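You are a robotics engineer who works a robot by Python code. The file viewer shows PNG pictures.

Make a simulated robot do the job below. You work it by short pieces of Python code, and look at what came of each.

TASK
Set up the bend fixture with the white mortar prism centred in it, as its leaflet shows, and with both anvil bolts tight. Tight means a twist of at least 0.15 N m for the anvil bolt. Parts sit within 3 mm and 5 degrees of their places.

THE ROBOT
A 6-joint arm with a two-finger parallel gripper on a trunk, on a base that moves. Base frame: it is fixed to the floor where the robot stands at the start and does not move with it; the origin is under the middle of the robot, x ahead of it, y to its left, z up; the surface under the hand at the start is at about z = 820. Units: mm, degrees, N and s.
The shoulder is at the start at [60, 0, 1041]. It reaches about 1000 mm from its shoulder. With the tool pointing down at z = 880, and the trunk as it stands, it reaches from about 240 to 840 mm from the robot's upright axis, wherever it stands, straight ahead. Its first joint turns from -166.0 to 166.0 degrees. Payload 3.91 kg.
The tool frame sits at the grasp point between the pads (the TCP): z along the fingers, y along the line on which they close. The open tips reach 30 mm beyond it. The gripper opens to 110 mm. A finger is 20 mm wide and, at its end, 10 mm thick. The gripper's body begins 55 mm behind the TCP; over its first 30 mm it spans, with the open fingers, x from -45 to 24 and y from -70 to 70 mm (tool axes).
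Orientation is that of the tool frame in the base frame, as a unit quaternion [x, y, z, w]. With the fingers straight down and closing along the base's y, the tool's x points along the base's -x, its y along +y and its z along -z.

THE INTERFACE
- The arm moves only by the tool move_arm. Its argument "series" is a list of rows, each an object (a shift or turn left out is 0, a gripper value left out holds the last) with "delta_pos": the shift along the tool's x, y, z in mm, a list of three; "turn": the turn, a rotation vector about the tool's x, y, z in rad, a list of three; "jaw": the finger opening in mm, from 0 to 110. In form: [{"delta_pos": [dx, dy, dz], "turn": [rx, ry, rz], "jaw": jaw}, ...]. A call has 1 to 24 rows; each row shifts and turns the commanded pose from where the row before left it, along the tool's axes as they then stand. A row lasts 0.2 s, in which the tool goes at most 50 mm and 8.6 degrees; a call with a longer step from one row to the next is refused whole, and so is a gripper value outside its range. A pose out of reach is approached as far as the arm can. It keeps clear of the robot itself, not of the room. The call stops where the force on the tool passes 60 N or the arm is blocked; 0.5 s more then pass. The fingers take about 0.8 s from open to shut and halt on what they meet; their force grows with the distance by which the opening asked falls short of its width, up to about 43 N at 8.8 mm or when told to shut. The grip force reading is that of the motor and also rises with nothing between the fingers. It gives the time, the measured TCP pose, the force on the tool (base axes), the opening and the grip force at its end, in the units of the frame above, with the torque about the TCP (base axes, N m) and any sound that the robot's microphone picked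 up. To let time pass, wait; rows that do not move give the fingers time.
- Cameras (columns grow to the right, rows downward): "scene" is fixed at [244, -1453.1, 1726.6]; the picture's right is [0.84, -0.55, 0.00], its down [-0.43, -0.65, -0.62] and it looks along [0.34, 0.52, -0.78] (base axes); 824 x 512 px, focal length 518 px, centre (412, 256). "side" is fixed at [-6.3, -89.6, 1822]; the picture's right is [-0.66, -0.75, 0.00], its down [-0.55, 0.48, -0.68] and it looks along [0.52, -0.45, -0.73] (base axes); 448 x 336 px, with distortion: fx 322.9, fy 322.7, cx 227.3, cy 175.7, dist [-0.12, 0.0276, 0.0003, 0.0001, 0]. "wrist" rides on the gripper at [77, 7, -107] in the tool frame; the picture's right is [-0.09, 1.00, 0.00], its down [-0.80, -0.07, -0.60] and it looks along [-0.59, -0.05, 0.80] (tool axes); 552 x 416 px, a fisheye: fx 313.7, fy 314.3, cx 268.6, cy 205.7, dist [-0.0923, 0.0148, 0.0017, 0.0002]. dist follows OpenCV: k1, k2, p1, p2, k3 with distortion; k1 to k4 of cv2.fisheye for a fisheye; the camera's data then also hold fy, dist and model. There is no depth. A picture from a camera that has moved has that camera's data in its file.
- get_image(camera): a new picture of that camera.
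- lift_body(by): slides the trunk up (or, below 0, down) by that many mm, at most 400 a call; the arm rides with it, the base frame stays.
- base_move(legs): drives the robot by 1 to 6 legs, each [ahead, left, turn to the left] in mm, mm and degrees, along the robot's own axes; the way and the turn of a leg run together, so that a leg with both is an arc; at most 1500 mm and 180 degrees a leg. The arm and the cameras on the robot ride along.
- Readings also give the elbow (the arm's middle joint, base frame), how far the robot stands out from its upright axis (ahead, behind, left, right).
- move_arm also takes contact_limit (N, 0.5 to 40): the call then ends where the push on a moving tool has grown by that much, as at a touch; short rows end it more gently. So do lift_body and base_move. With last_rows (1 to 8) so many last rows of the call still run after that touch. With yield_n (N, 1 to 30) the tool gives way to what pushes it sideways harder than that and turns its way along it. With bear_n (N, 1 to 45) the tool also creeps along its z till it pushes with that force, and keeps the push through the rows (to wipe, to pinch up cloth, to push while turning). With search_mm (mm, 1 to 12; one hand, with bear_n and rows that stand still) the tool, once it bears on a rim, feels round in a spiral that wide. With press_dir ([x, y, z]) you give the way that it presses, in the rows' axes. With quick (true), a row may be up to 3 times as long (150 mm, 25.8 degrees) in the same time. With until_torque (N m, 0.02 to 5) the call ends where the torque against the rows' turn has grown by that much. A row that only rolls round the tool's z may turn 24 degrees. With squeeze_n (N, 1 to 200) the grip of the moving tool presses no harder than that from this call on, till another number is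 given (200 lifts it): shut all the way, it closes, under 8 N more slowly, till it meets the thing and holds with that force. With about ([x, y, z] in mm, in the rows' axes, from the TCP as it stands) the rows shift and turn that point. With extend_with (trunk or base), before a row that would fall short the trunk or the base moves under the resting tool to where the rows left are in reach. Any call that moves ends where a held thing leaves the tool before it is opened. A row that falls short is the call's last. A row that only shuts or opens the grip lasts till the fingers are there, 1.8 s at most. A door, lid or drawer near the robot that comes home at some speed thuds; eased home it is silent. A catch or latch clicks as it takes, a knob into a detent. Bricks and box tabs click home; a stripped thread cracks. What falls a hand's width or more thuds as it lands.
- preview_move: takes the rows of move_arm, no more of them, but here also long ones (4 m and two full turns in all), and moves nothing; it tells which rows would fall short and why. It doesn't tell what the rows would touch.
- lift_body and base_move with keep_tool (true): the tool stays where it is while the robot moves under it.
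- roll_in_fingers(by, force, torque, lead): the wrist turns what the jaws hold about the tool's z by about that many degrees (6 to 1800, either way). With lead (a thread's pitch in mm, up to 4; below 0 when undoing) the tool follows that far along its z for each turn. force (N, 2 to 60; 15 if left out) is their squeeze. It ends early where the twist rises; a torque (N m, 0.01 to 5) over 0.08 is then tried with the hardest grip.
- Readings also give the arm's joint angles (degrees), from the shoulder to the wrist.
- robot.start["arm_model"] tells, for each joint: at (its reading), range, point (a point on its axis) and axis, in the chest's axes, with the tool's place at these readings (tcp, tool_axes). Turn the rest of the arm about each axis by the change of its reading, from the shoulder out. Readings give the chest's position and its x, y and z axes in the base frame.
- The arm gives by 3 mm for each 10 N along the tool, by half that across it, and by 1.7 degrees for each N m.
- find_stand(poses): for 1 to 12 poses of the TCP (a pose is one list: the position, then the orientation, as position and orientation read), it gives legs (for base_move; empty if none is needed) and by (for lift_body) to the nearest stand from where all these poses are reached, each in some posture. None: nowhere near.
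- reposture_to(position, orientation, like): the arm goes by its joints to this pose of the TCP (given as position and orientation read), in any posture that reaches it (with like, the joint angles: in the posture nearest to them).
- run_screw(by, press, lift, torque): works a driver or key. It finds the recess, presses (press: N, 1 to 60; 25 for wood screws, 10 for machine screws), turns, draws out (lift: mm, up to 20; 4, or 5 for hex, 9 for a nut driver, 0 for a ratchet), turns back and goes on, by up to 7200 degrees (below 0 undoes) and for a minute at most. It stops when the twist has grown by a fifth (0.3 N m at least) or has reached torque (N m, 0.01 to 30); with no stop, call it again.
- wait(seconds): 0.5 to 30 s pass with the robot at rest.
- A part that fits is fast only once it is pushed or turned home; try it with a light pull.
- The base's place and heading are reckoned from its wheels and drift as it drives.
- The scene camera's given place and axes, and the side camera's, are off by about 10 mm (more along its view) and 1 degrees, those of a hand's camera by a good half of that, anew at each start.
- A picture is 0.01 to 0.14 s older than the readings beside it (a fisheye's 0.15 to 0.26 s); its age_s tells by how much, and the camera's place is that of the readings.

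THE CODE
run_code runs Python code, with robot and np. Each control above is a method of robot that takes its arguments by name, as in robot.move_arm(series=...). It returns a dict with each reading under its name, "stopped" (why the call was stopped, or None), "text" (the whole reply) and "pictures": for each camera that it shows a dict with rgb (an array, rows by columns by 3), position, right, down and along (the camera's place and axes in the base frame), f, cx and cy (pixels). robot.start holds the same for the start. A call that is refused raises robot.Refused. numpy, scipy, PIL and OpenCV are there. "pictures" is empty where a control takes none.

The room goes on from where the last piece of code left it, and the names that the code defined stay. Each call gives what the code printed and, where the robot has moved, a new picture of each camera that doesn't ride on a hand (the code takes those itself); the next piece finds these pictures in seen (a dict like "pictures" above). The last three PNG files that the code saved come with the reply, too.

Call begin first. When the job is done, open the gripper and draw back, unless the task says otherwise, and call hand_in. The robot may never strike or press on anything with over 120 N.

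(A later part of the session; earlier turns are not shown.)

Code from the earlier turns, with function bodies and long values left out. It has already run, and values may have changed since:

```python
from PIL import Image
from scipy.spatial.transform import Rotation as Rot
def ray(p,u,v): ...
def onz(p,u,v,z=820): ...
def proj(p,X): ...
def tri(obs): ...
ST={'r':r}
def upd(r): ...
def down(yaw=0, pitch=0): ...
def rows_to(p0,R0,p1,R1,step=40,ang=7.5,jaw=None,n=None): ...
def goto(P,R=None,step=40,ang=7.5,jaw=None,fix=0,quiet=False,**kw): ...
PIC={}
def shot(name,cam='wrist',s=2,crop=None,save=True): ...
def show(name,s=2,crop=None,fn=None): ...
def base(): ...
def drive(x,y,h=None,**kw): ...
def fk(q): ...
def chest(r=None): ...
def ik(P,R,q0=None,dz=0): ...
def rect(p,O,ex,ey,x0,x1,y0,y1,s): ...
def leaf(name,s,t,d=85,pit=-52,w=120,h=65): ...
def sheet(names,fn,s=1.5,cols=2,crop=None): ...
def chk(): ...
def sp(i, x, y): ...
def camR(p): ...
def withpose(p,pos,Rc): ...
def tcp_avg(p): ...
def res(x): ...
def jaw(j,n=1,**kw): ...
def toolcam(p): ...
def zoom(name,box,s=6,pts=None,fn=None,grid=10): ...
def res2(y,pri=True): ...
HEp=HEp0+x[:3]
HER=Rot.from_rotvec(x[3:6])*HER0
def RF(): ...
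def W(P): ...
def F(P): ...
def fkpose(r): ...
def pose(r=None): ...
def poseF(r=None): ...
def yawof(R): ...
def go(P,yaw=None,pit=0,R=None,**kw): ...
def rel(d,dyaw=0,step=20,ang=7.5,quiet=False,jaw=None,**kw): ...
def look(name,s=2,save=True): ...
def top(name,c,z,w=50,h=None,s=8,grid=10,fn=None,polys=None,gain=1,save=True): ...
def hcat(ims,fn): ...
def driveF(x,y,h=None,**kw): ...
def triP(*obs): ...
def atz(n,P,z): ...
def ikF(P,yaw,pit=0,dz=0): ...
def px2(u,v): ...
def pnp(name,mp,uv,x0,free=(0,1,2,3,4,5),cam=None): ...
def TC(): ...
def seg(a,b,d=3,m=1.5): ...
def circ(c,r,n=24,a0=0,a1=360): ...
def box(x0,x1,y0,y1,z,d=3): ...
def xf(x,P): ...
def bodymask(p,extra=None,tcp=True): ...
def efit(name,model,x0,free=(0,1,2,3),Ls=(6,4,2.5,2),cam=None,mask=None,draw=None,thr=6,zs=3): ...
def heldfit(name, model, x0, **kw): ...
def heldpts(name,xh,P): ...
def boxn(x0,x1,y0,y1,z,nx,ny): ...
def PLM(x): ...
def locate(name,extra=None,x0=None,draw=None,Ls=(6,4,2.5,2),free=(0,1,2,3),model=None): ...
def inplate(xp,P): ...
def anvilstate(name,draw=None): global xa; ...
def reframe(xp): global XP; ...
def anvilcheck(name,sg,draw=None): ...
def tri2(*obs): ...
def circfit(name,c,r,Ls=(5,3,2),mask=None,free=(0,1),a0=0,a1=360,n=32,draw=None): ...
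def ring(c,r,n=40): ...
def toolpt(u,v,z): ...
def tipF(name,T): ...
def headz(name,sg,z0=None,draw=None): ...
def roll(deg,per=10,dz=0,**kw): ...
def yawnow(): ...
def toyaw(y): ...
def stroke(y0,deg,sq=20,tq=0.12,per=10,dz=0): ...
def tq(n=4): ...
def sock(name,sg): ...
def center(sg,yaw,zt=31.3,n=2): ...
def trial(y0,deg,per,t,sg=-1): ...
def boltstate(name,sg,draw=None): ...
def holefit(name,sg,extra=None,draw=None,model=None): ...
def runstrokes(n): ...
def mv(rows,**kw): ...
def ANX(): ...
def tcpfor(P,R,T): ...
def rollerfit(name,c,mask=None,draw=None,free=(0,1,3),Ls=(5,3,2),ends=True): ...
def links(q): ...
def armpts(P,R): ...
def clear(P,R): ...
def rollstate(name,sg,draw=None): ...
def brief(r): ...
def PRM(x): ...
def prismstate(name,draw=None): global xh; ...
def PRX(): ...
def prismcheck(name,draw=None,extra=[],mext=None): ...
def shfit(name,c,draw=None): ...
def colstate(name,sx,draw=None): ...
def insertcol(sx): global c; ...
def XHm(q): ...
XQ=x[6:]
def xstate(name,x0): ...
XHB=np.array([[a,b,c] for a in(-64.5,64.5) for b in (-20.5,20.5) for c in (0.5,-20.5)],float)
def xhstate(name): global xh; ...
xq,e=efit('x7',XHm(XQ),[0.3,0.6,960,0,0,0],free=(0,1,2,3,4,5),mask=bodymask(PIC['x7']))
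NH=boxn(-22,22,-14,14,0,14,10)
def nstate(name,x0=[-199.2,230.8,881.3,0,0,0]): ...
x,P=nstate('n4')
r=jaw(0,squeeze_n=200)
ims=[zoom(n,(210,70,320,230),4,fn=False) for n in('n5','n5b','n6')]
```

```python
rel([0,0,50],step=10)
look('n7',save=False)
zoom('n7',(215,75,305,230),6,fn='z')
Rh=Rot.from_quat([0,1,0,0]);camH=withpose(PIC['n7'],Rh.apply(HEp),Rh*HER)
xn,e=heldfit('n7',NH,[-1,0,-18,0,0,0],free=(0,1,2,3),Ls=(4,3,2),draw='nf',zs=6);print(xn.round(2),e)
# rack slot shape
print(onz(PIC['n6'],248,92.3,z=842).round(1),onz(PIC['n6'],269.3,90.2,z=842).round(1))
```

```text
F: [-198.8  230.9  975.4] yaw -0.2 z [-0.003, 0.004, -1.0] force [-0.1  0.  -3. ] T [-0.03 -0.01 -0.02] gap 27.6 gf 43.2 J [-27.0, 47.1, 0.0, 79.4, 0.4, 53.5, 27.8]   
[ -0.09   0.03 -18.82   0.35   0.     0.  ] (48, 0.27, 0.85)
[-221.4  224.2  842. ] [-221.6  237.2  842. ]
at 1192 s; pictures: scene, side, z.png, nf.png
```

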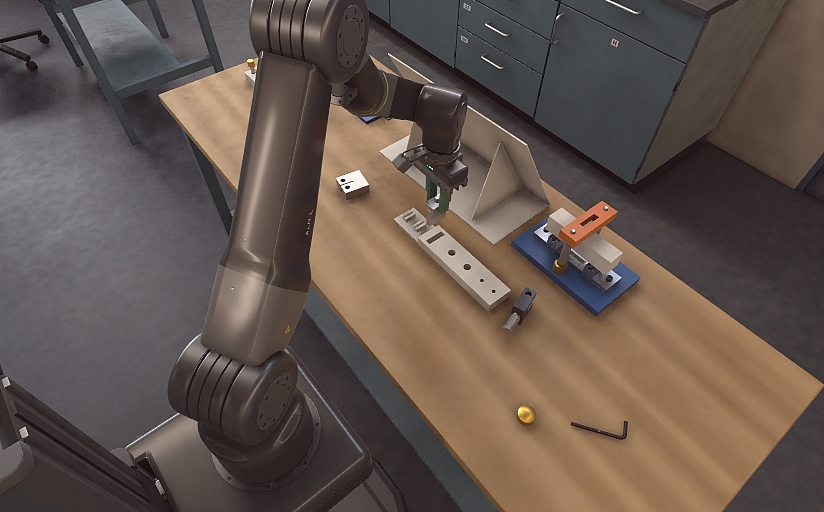

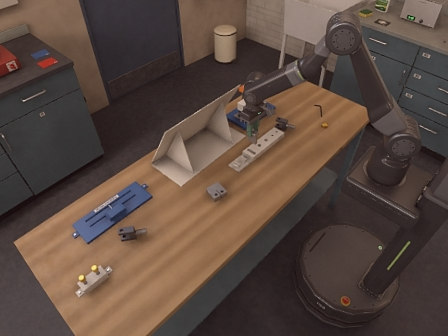

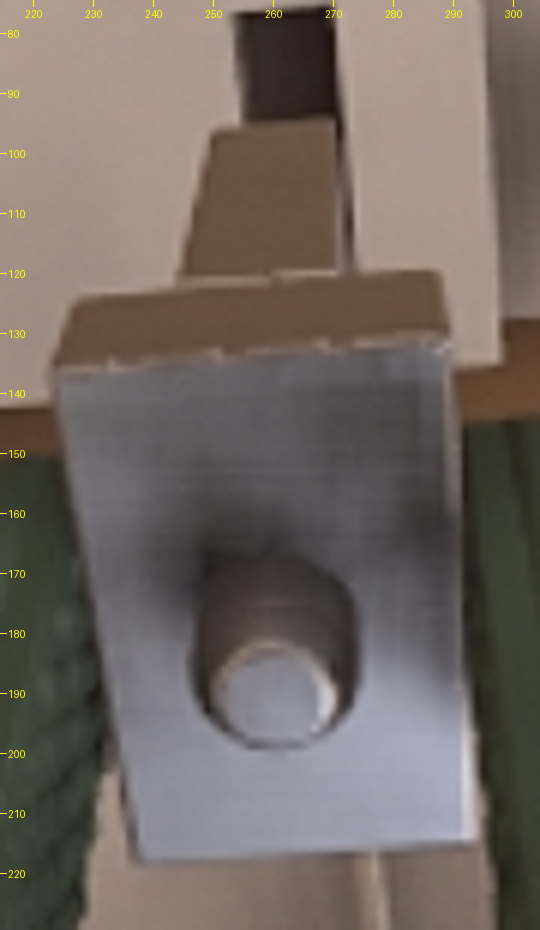

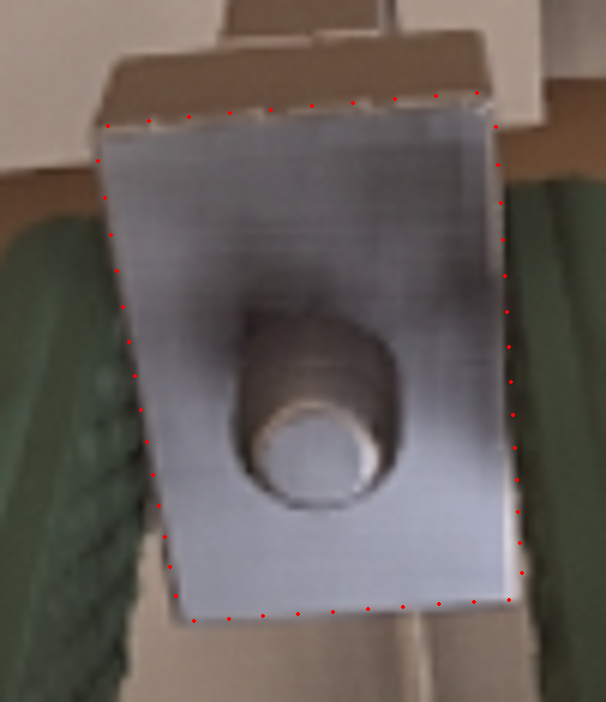

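```python
def onx(cam,u,v,x):
    d=ray(cam,u,v);o=np.array(cam['position']);return o+d*(x-o[0])/d[0]
for x0 in(-22.1,-22.8):
  print([onx(camH,u,v,x0).round(1).tolist() for u,v in [(249.7,96.2),(270,94.2),(243.8,121.8),(270.5,119.8),(227,124),(288,119.4),(223.5,136),(289.7,131)]])
go([-215,200,1060],0,step=20)
go([-215,0,1070],0,step=25)
go([0,1,1065],0,step=25)
look('n8')
```

```text
[[-22.1, -6.2, -76.9], [-22.1, 5.7, -77.5], [-22.1, -6.3, -33.1], [-22.1, 5.9, -32.8], [-22.1, -14.1, -32.4], [-22.1, 13.8, -31.8], [-22.1, -13.8, -18.2], [-22.1, 13.8, -17.8]]
[[-22.8, -6.0, -74.3], [-22.8, 5.8, -75.0], [-22.8, -6.1, -31.2], [-22.8, 6.0, -30.9], [-22.8, -13.7, -30.5], [-22.8, 13.8, -29.9], [-22.8, -13.4, -16.5], [-22.8, 13.7, -16.1]]
F: [-214.2  200.  1060.5] yaw 0.3 z [0.001, -0.003, -1.0] force [-0.1 -0.4 -3.2] T [-0.01  0.   -0.01] gap 27.6 gf 43.0 J [-25.0, 37.3, 0.0, 80.8, -0.2, 61.8, 25.6]   
F: [-216.8    0.2 1070.7] yaw -0.1 z [0.002, 0.0, -1.0] force [-0.3  0.3 -2.4] T [ 0.02 -0.02  0.04] gap 27.6 gf 42.8 J [-2.8, 33.3, 0.0, 85.4, 0.0, 61.1, 3.7]   
F: [  -1.6    2.1 1063.9] yaw -0.1 z [0.002, 0.0, -1.0] force [ 0.9 -0.3 -3.1] T [-0.02 -0.06  0.02] gap 27.6 gf 43.0 J [-1.8, 60.4, 0.0, 36.3, 0.0, 83.0, 2.8]
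at 1199 s; pictures: scene, side, n8.png
```

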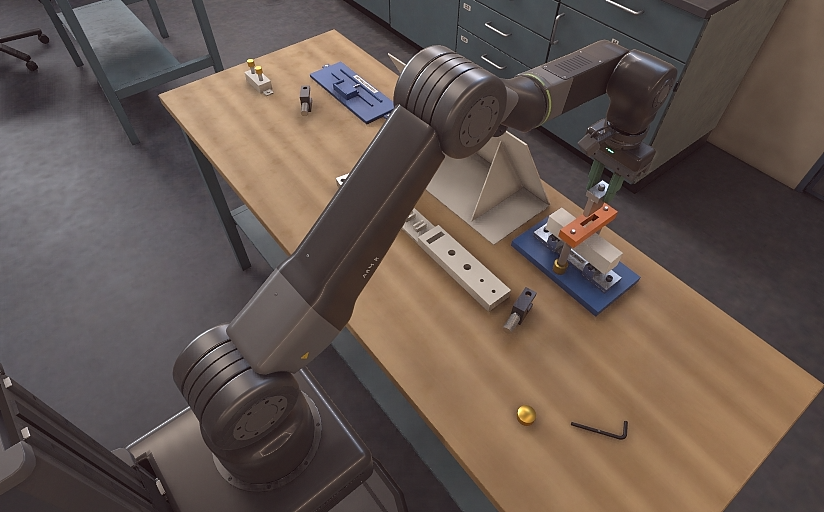

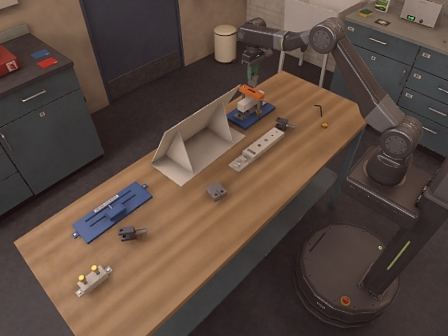

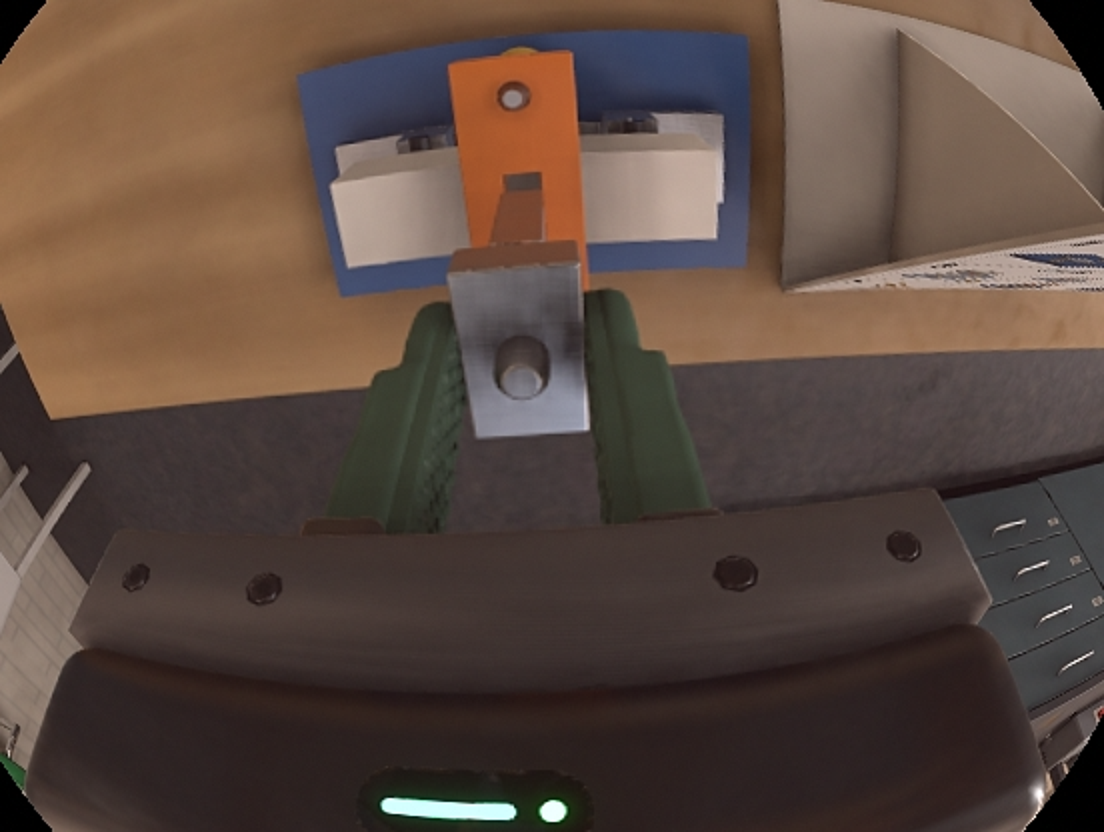

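```python
c5=withpose(PIC['n5'],Rh.apply(HEp),Rh*HER);zr=842.2-PIC['n5']['tcp'][0][2]
print([onz(c5,u,v,z=zr).round(2).tolist() for u,v in [(246.3,104.8),(271.3,102.8)]])
xn=np.array([-0.5,-0.1,-17.8,0.3,0,0])
NB1=np.array([[a,b,c] for a in(-22.5,22.5) for b in (-14.5,14.5) for c in (0.5,-14.5)],float)
NB2=np.array([[a,b,c] for a in(-22.5,22.5) for b in (-6.5,6.5) for c in (0,-59.5)],float)
def nosestate(name,draw=None):
    look(name,save=False)
    ex=[heldpts(name,xn,NB1),heldpts(name,xn,NB2)]
    xq2,e=efit(name,XHm(XQ),xq,free=(0,1,2,3),mask=bodymask(PIC[name],ex),draw=draw)
    B=np.array([inplate(xq2,q) for q in heldpts(name,xn,[[-22,0,-58.5],[22,0,-58.5]])])
    print('xhead',xq2.round(2),e,'blade edge in xhead',B.round(2).tolist());return B
xq[4:]=0
B=nosestate('n8');m=B.mean(0);dy=np.degrees(np.arctan2(B[1,1]-B[0,1],44))
rel([-m[0],-m[1],10-m[2]],dyaw=-dy,step=4,contact_limit=5)
B=nosestate('n8',draw='nf');zoom('n8',(230,70,300,140),10,fn='z')
```

```text
[[-22.85, -6.79, -57.32], [-22.79, 6.44, -57.32]]
xhead [ -0.77   0.57 960.52  -0.38   0.     0.  ] (64, 0.22, 0.88) blade edge in xhead [[-23.26, 0.77, 26.06], [20.74, 1.17, 26.11]]
F: [   2.2   -0.4 1048.3] yaw -0.6 z [0.001, 0.0, -1.0] force [ 0.1 -0.  -3.2] T [-0.02 -0.01 -0.01] gap 27.6 gf 42.6 J [-1.6, 61.8, 0.0, 36.2, 0.0, 81.8, 3.1]   
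xhead [ -0.28   0.8  961.37  -0.21   0.     0.  ] (64, 0.17, 0.88) blade edge in xhead [[-20.33, -1.14, 10.33], [23.67, -1.24, 10.38]]
at 1201 s; pictures: scene, side, nf.png, z.png
```

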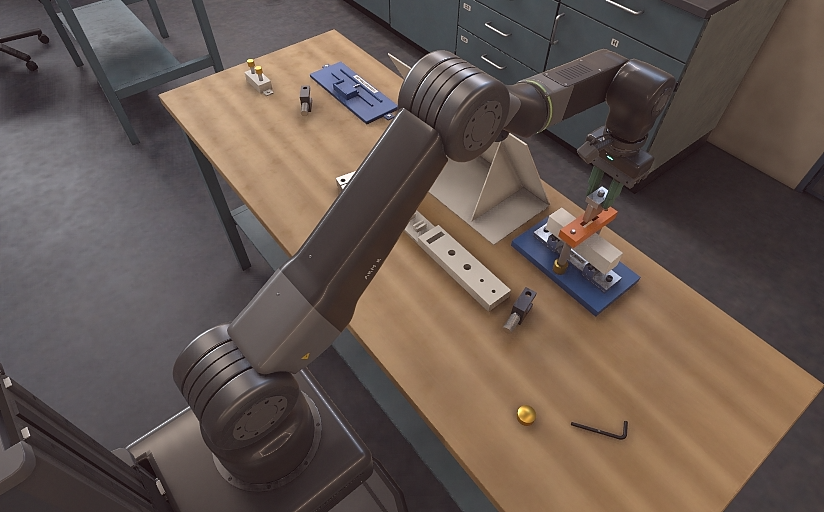

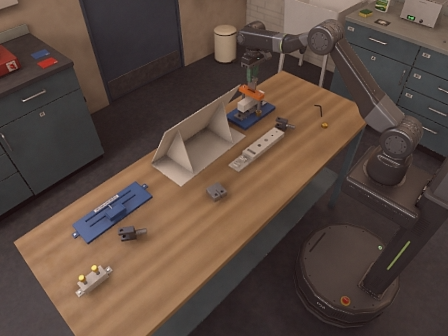

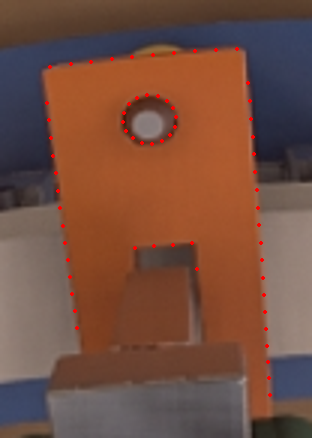

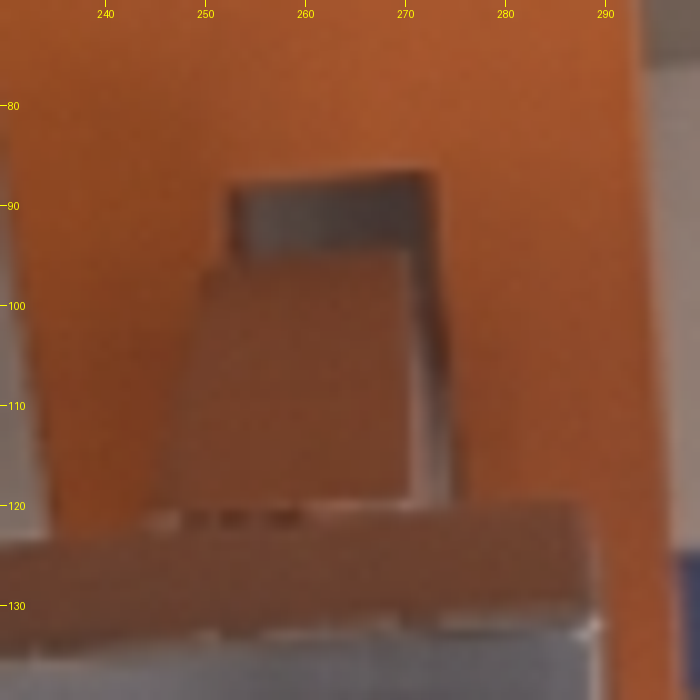

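```python
m=B.mean(0)
for k in range(5):
    m=B.mean(0)
    if abs(m[0])<0.45 and abs(m[1])<0.45:break
    r=rel([-m[0]*.8,-m[1]*.8,6.5-m[2]],step=1,contact_limit=4)
    B=nosestate('n8')
zoom('n8',(230,70,300,140),10,fn='z')
```

```text
F: [   1.3    0.3 1043.1] yaw -0.6 z [0.001, 0.0, -1.0] force [ 0.7 -0.2 -4.2] T [ 0.02 -0.03  0.03] gap 27.6 gf 43.3 J [-1.7, 61.9, 0.0, 36.7, 0.0, 81.2, 3.2]   
xhead [ -0.25   0.68 960.76  -0.32   0.     0.  ] (61, 0.21, 0.82) blade edge in xhead [[-21.46, -0.47, 6.78], [22.54, -0.49, 6.83]]
F: [   0.4    0.9 1044.2] yaw -0.6 z [0.002, 0.0, -1.0] force [ 0.5 -0.5 -3.8] T [-0.02  0.02  0.01] gap 27.6 gf 43.6 J [-1.8, 61.7, 0.0, 37.0, 0.0, 81.1, 3.3]   
xhead [ -0.54   1.04 960.53  -0.27   0.     0.  ] (60, 0.24, 0.85) blade edge in xhead [[-21.87, 0.54, 6.82], [22.13, 0.48, 6.86]]
F: [   0.5   -0.4 1043.6] yaw -0.6 z [0.002, 0.0, -1.0] force [-0.6 -0.  -3.1] T [-0.01  0.01 -0.01] gap 27.6 gf 42.8 J [-1.6, 61.8, 0.0, 37.0, 0.0, 81.0, 3.1]   
xhead [ -0.87   0.69 961.15  -0.33   0.     0.  ] (57, 0.19, 0.86) blade edge in xhead [[-21.86, -1.09, 5.96], [22.14, -1.13, 5.99]]
F: [   0.2    1.7 1044.3] yaw -0.6 z [0.0, 0.0, -1.0] force [-0.6  0.7 -3.1] T [ 0.01 -0.    0.  ] gap 27.6 gf 42.8 J [-1.8, 61.7, 0.0, 37.1, 0.0, 81.1, 3.2]   
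xhead [  0.04   0.95 960.52  -0.22   0.     0.  ] (57, 0.25, 0.79) blade edge in xhead [[-22.12, 0.08, 7.17], [21.88, 0.0, 7.21]]
at 1207 s; pictures: scene, side, z.png
```

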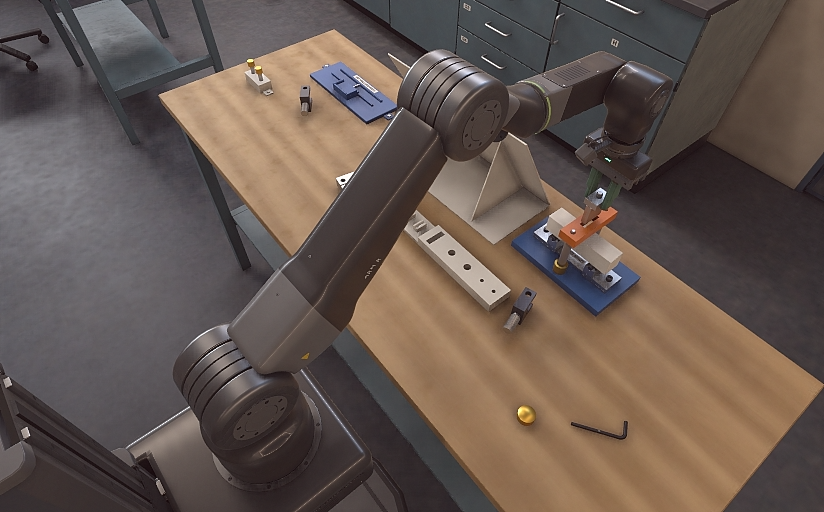

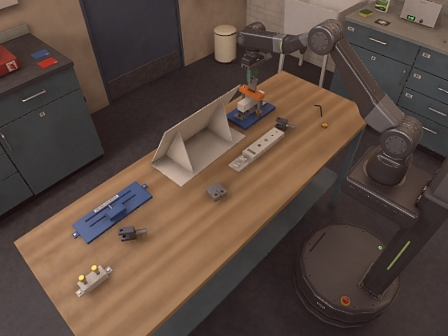

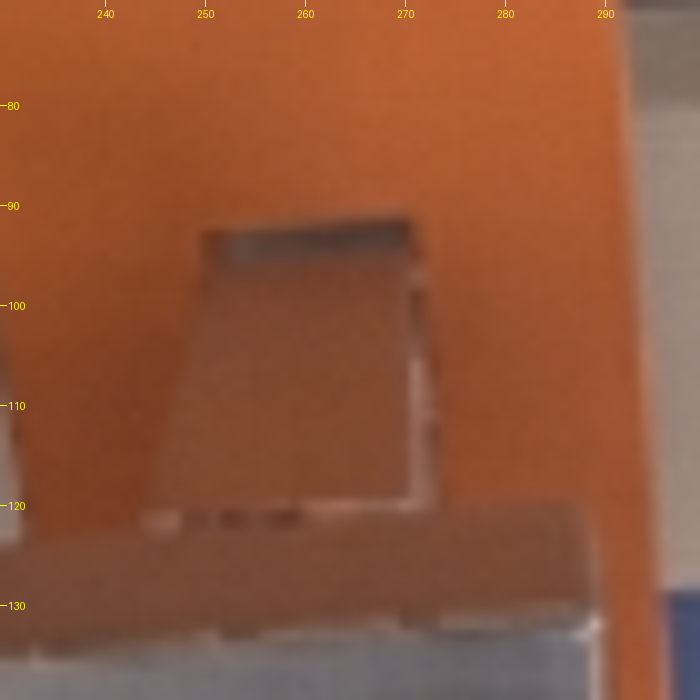

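```python
r=rel([0,0,-15],step=1.5,contact_limit=5);print(r['stopped'])
B=nosestate('n8');zoom('n8',(230,70,300,140),10,fn='z')
```

```text
F: [   0.8    1.7 1030.2] yaw -0.6 z [0.005, -0.002, -1.0] force [ 0.7 -0.5 -2.9] T [-0.04 -0.08 -0.01] gap 27.6 gf 42.6 J [-1.8, 62.4, 0.0, 37.9, -0.1, 79.3, 3.3]   
None
xhead [ -0.47   1.9  961.03  -0.33   0.     0.  ] (56, 0.22, 0.77) blade edge in xhead [[-20.88, 0.0, -7.5], [23.12, 0.02, -7.3]]
at 1210 s; pictures: scene, side, z.png
```

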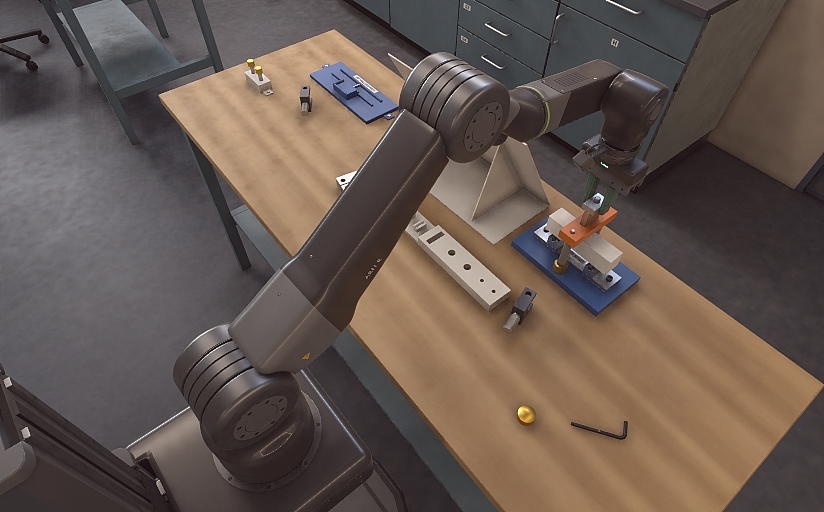

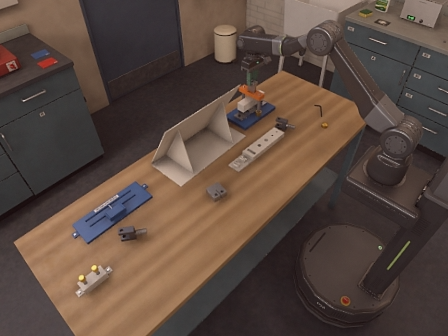

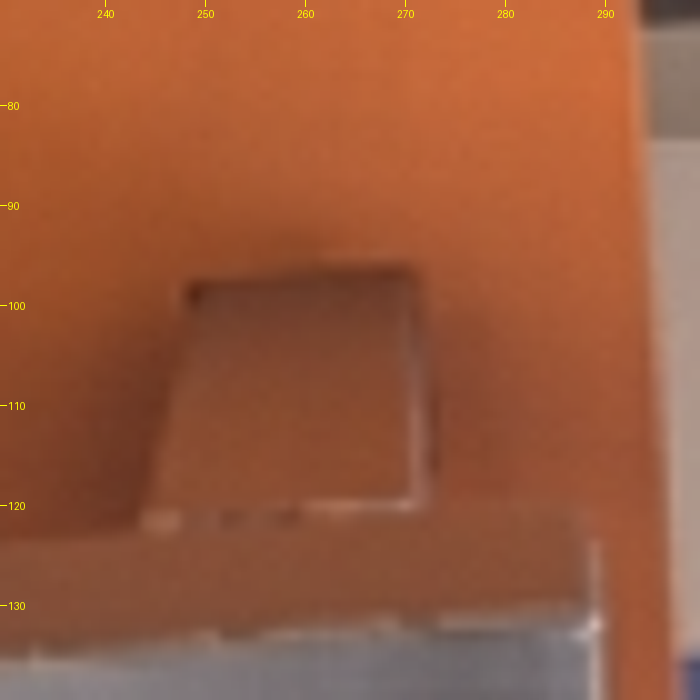

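```python
r=rel([-0.7,-0.8,-22],step=2,contact_limit=5);print(r['stopped'])
B=nosestate('n8')
for k in range(4):
    r=rel([0,0,-4],step=0.7,contact_limit=4);print(r['stopped'])
    B=nosestate('n8');brief(ST['r'])
    if r['stopped'] or ST['r']['force'][2]>-0.8:break
show('n8',2)
```

```text
F: [  -0.3    1.1 1012.6] yaw -0.6 z [0.011, 0.001, -1.0] force [ 2.2  0.9 -4.3] T [ 0.01 -0.07  0.03] gap 27.6 gf 43.3 J [-1.8, 62.9, 0.0, 39.7, 0.0, 76.6, 3.2] STOP: stopped in row 12: the force on the tool changed by as much as was ask 
stopped in row 12: the force on the tool changed by as much as was asked; the commanded pose now lies on the row's line, as far along as the tool got
xhead [ -1.62   0.88 960.67  -0.54   0.     0.  ] (66, 0.22, 0.76) blade edge in xhead [[-21.06, -0.39, -24.82], [22.94, -0.14, -24.73]]
F: [  -0.     1.6 1009.9] yaw -0.5 z [0.005, -0.002, -1.0] force [ 2.2 -0.2 -3.4] T [ 0.01 -0.11  0.02] gap 27.6 gf 43.2 J [-1.8, 63.3, 0.0, 39.4, -0.1, 76.9, 3.2] STOP: stopped in row 6: the force on the tool changed by as much as was aske 
stopped in row 6: the force on the tool changed by as much as was asked; the commanded pose now lies on the row's line, as far along as the tool got
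xhead [ -1.8    1.54 960.29  -0.45   0.     0.  ] (68, 0.25, 0.72) blade edge in xhead [[-21.27, -0.34, -27.27], [22.73, -0.11, -26.9]]
F: [  -0.5    1.6 1009.6] yaw -0.4 z [0.008, -0.001, -1.0] force [ 4.4  0.1 -3.5] T [ 0.02 -0.22  0.  ] gap 27.6 gf 42.7 J [-1.8, 63.1, 0.0, 39.9, -0.1, 76.4, 3.1]   ['mean force: [2.74, 0.63, -3.07]']
at 1216 s; pictures: scene, side, n8.png
```

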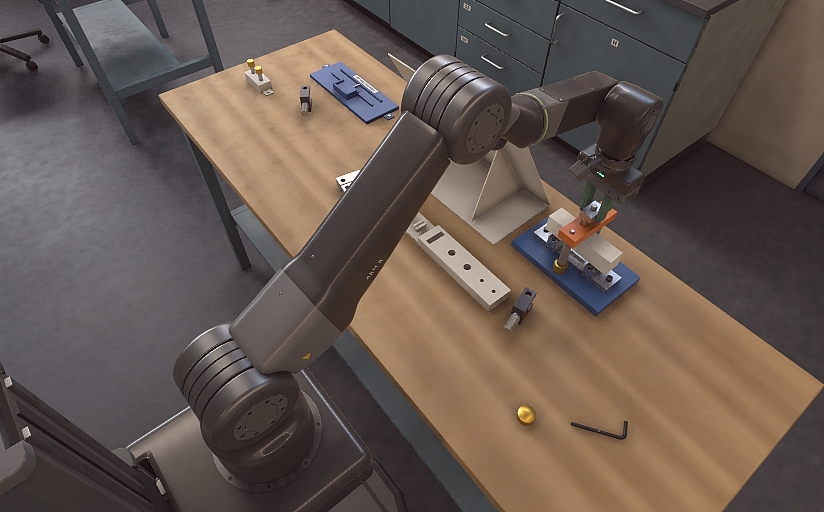

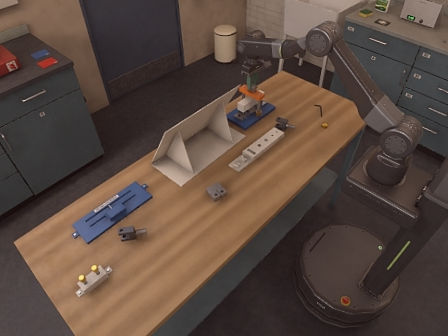

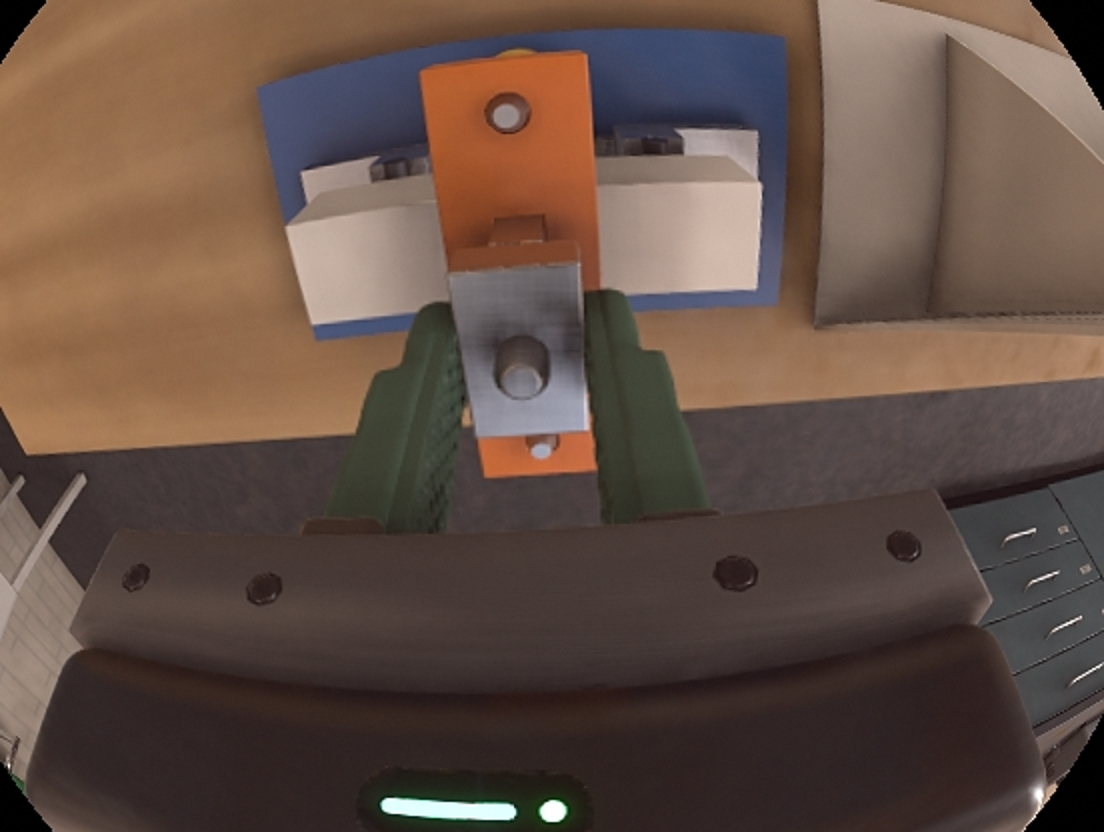

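```python
r=rel([1.3,-0.8,-6],step=1,contact_limit=7);print(r['stopped'])
B=nosestate('n8');brief(ST['r'])
for k in range(4):
    r=rel([0,0,-3.5],step=0.7,contact_limit=5);print(r['stopped'])
    B=nosestate('n8');brief(ST['r'])
    if r['stopped'] or ST['r']['force'][2]>-0.8:break
show('n8',2)
```

```text
F: [   1.     0.9 1004.3] yaw -0.5 z [0.004, -0.002, -1.0] force [ 0.8  0.3 -3.6] T [ 0.02 -0.02  0.  ] gap 27.6 gf 42.8 J [-1.8, 63.8, 0.0, 39.3, -0.1, 76.6, 3.2]   
None
xhead [ -0.68   1.02 961.08  -0.3    0.     0.  ] (74, 0.25, 0.77) blade edge in xhead [[-20.76, -0.45, -33.49], [23.24, -0.41, -33.3]]
F: [   1.     1.  1004.3] yaw -0.5 z [0.004, -0.002, -1.0] force [ 1.9 -0.4 -3.8] T [ 0.02 -0.01  0.02] gap 27.6 gf 43.6 J [-1.8, 63.8, 0.0, 39.3, -0.1, 76.6, 3.2]   ['mean force: [0.77, -0.17, -3.45]']
F: [   0.3   -0.2 1000.4] yaw -0.5 z [0.004, 0.0, -1.0] force [ 0.9  0.4 -2.3] T [ 0.02 -0.01  0.01] gap 27.6 gf 42.5 J [-1.7, 64.1, 0.0, 39.4, 0.0, 76.2, 3.0]   
None
xhead [ -1.49   0.26 961.03  -0.16   0.     0.  ] (76, 0.18, 0.82) blade edge in xhead [[-20.72, -0.53, -37.22], [23.28, -0.56, -37.06]]
F: [   0.3   -0.2 1000.3] yaw -0.5 z [0.004, 0.0, -1.0] force [ 0.9  1.3 -3.2] T [ 0.04 -0.06  0.02] gap 27.6 gf 42.9 J [-1.7, 64.1, 0.0, 39.4, 0.0, 76.2, 3.0]   ['mean force: [0.85, 0.61, -2.9]']
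Traceback (most recent call last):
  File "code132", line 6, in <module>
    if r['stopped'] or ST['r']['force'][2]>-0.8:break
                       ~~~~~~~^^^^^^^^^
KeyError: 'force'
at 1220 s; pictures: scene, side
```

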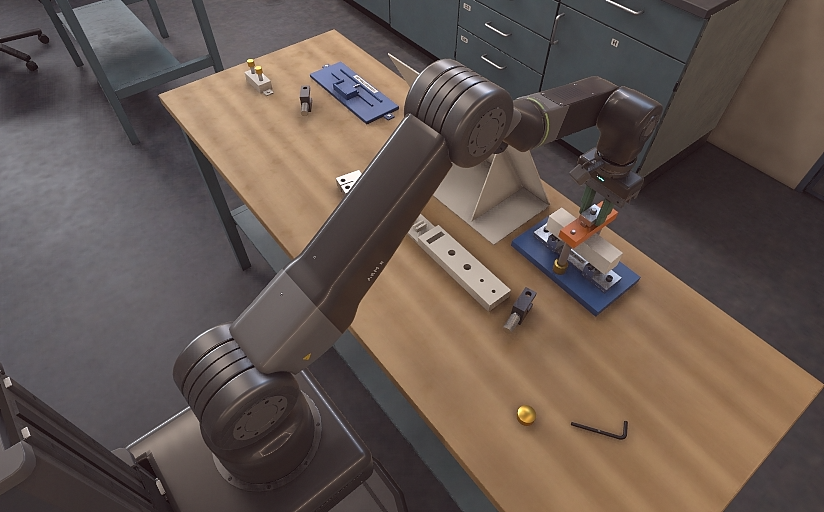

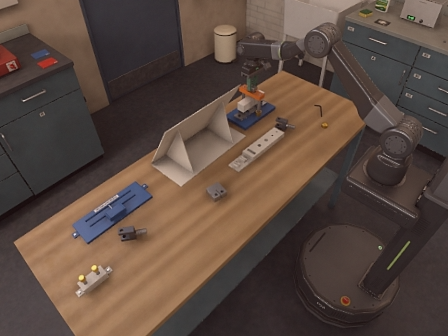

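```python
r=rel([0.6,0.3,-3.5],step=0.7,contact_limit=5);print(r['stopped'])
B=nosestate('n8');brief(ST['r']);print(list(ST['r'].keys()))
```

```text
F: [  0.8  -0.3 998.5] yaw -0.5 z [0.003, -0.004, -1.0] force [ 1.  -1.5  1. ] T [-0.09 -0.02  0.05] gap 27.6 gf 43.3 J [-1.8, 64.3, 0.0, 39.4, -0.3, 76.1, 3.2]   
None
xhead [ -1.32   0.23 960.87  -0.25   0.     0.  ] (76, 0.18, 0.76) blade edge in xhead [[-20.76, -0.7, -38.82], [23.24, -0.66, -38.74]]
F: [  0.7  -0.1 998.5] yaw -0.5 z [0.002, -0.005, -1.0] force [ 2.5 -1.6  2.3] T [-0.15  0.05  0.02] gap 27.6 gf 43.1 J [-1.8, 64.3, 0.0, 39.4, -0.3, 76.1, 3.2]   ['mean force: [1.8, -1.53, 1.31]']
['stopped', 'text', 'time', 'position', 'orientation', 'contact_force', 'mean force', 'wrist_torque', 'finger_gap', 'grasp_force', 'joint angles', 'elbow', 'trunk travel left (down, up)', 'robot x, y, heading', 'stands out', 'chest position', 'chest axes', 'stops so far', 'pictures']
at 1222 s; pictures: scene, side
```

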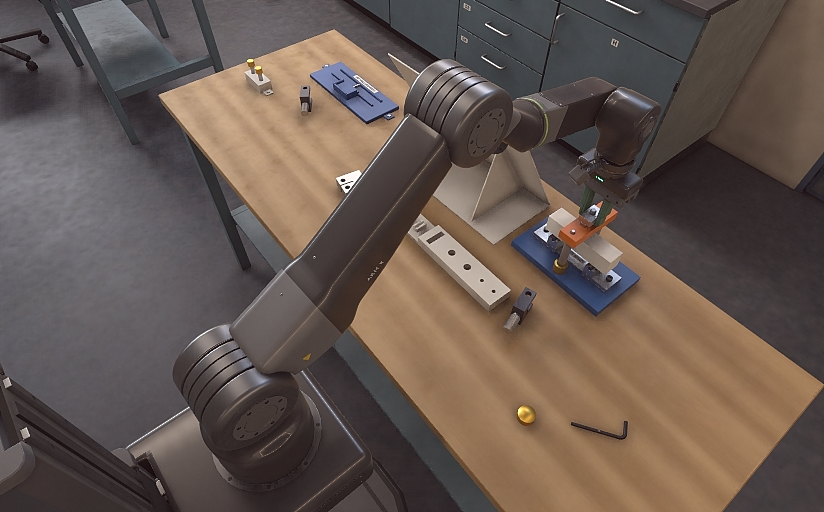

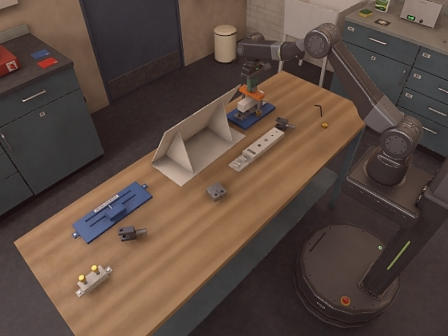

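```python
r=jaw(50);brief(r)
look('n9',save=False)
rel([0,0,35],step=8,contact_limit=8)
go([-10,0,1045],0,step=15,jaw=70)
look('n10')
xo,e=efit('n10',NH,[-0.5,0.3,980.7,0,0,0],free=(0,1,2,3),mask=bodymask(PIC['n10']),Ls=(4,3,2));print('nose',xo.round(2),e)
ex=[xf(xo,NB1)]
xq2,e=efit('n10',XHm(XQ),xq,free=(0,1,2,3),mask=bodymask(PIC['n10'],ex+[xf(xo,np.array([[a,b,c] for a in(-23,23) for b in (-7,7) for c in (0,-21)],float))]));print('xhead',xq2.round(2),e)
xp,e2=locate('n10',ANX()+PRX()+[xf(xq2,XHB)]+ex);print(xp.round(2),e2,inplate(xp,xq2[:3]),inplate(xp,xo[:3]))
print(ST['r']['stops so far'])
```

```text
F: [  0.1  -0.2 999. ] yaw -0.4 z [0.0, -0.005, -1.0] force [-0.6 -0.2  0.5] T [-0.04 -0.02  0.03] gap 50.6 gf 0.0 J [-1.8, 64.2, 0.0, 39.5, -0.3, 76.2, 3.1]   ['mean force: [0.51, 0.2, -1.04]']
F: [   0.9    1.9 1031. ] yaw -0.4 z [0.0, -0.005, -1.0] force [0.1 0.8 0.9] T [-0.03 -0.04  0.01] gap 50.6 gf 0.0 J [-1.9, 62.5, 0.0, 37.6, -0.3, 79.8, 3.3]   
F: [  -9.6    0.3 1044.3] yaw 0.1 z [-0.001, 0.009, -1.0] force [-0.8 -0.1  0.4] T [ 0.01 -0.02 -0.01] gap 69.8 gf 0.0 J [-1.6, 60.2, 0.0, 39.8, 0.5, 79.9, 2.3]   
nose [  1.65   0.93 978.06   0.32   0.     0.  ] (48, 0.12, 1.0)
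xhead [ -0.16   1.08 960.34  -0.2    0.     0.  ] (111, 0.19, 0.87)
[  0.07   0.74 839.94   0.07   0.     0.  ] (127, 0.08, 1.0) [ -0.23   0.34 120.4 ] [  1.58   0.19 138.12]
1, the hardest at 85 N
at 1227 s; pictures: scene, side, n10.png
```

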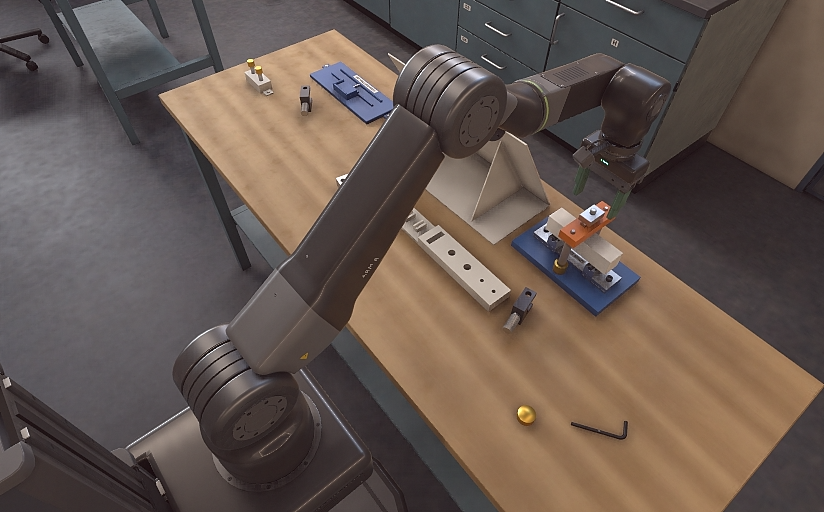

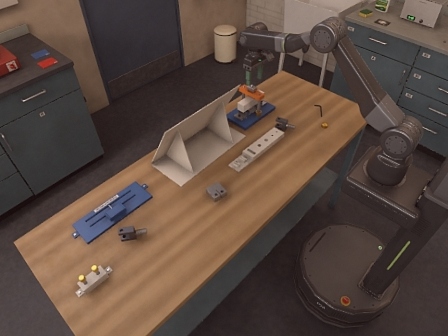

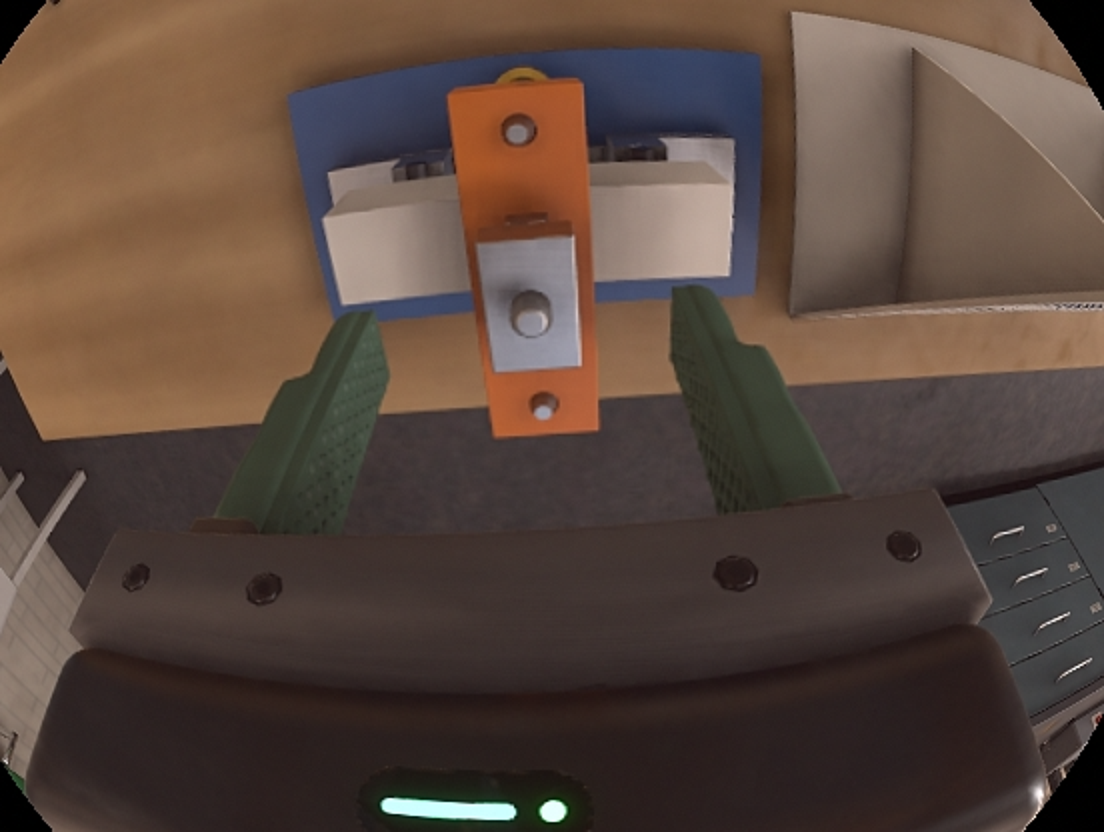

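```python
go([-10,-75,1050],0,step=20)
look('n11')
go([-250,-150,1040],0,step=30)
go([-310,-165,930],0,step=25,jaw=60)
look('c1')
```

```text
F: [ -12.4  -77.6 1050.5] yaw 0.1 z [0.0, -0.002, -1.0] force [ 0.2 -0.7  0.2] T [0.   0.   0.03] gap 69.8 gf 0.1 J [4.6, 60.7, 0.0, 38.0, -0.2, 81.2, -3.8]   
F: [-248.2 -148.5 1041.7] yaw 0.0 z [0.003, -0.003, -1.0] force [-0.6  1.5 -0.1] T [-0.   -0.01  0.03] gap 69.8 gf 0.0 J [14.8, 36.1, 0.0, 86.6, -0.2, 57.1, -13.9]   
F: [-310.3 -163.6  929.1] yaw -0.0 z [0.001, -0.002, -1.0] force [-0.  -0.4  0.3] T [0.   0.03 0.  ] gap 59.4 gf 0.1 J [18.7, 43.7, 0.0, 99.3, -0.2, 36.9, -17.7]
at 1233 s; pictures: scene, side, n11.png, c1.png
```

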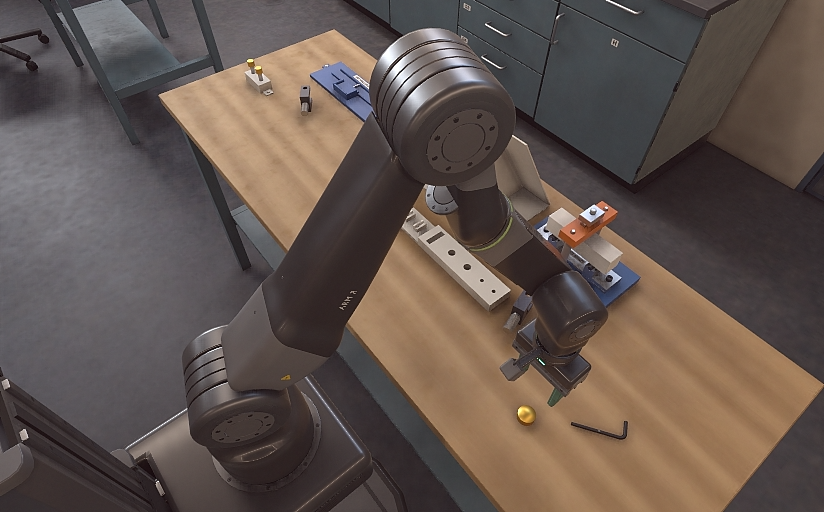

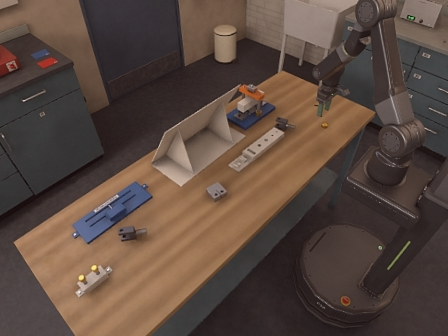

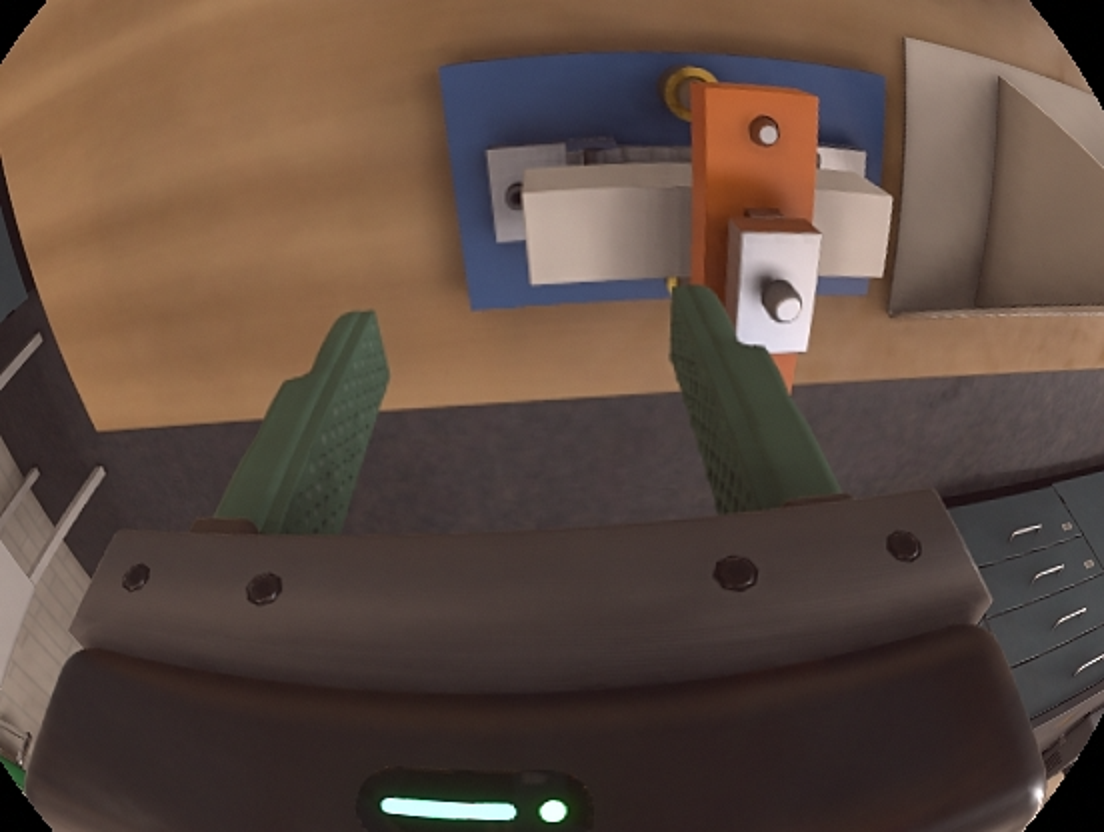

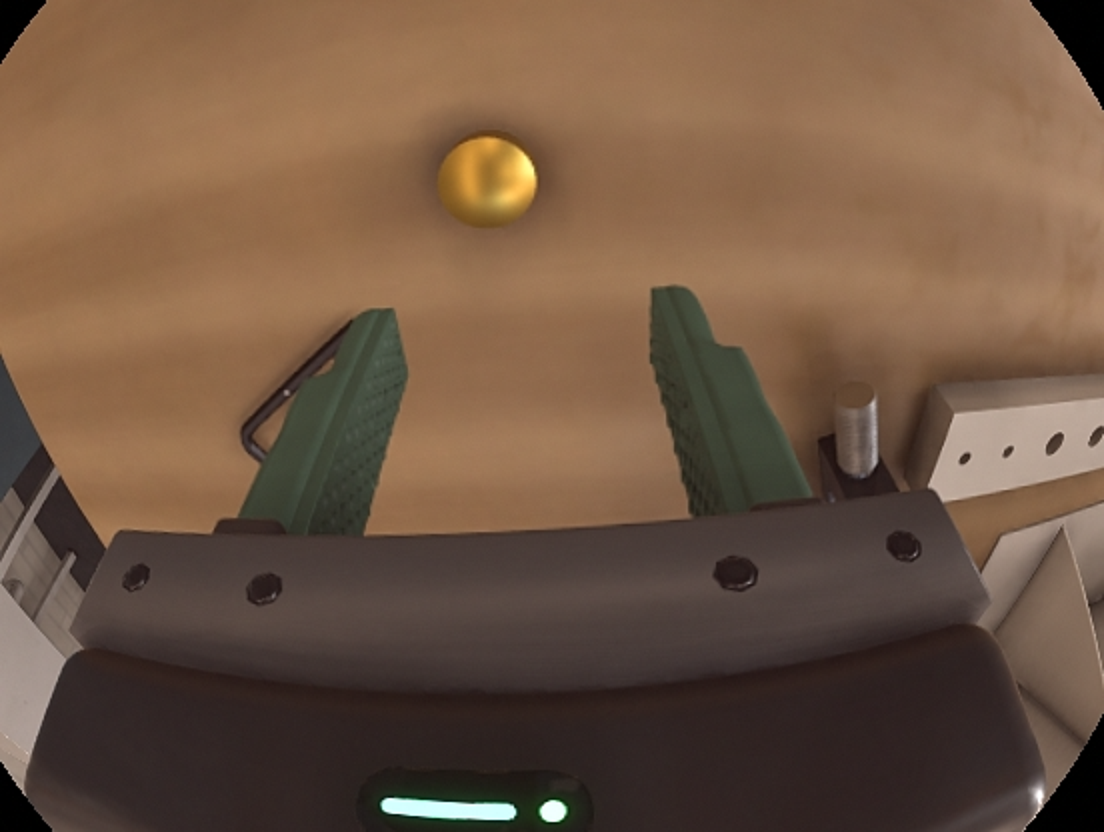

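```python
print('pin top',tri2(('n10',531.5,321),('n11',788,308.5)))
c0=onz(PIC['c1'],*px2(488,182),z=832);print(c0)
go([c0[0]-55,c0[1],875],0,step=15,contact_limit=10)
look('c2')
zoom('c1',(210,55,280,125),9,fn='c1z');zoom('c2',(220,170,310,260),8,fn='c2z')
```

```text
pin top (array([  0.29,   1.12, 989.35]), np.float64(0.21))
[-330.83 -175.56  832.  ]
F: [-386.  -175.3  873.8] yaw 0.0 z [-0.009, 0.003, -1.0] force [-0.5  0.3 -0.3] T [-0.01  0.04  0.  ] gap 59.4 gf 0.0 J [24.0, 48.2, 0.0, 109.2, 0.0, 23.1, -23.2]
at 1239 s; pictures: scene, side, c2.png, c1z.png, c2z.png
```

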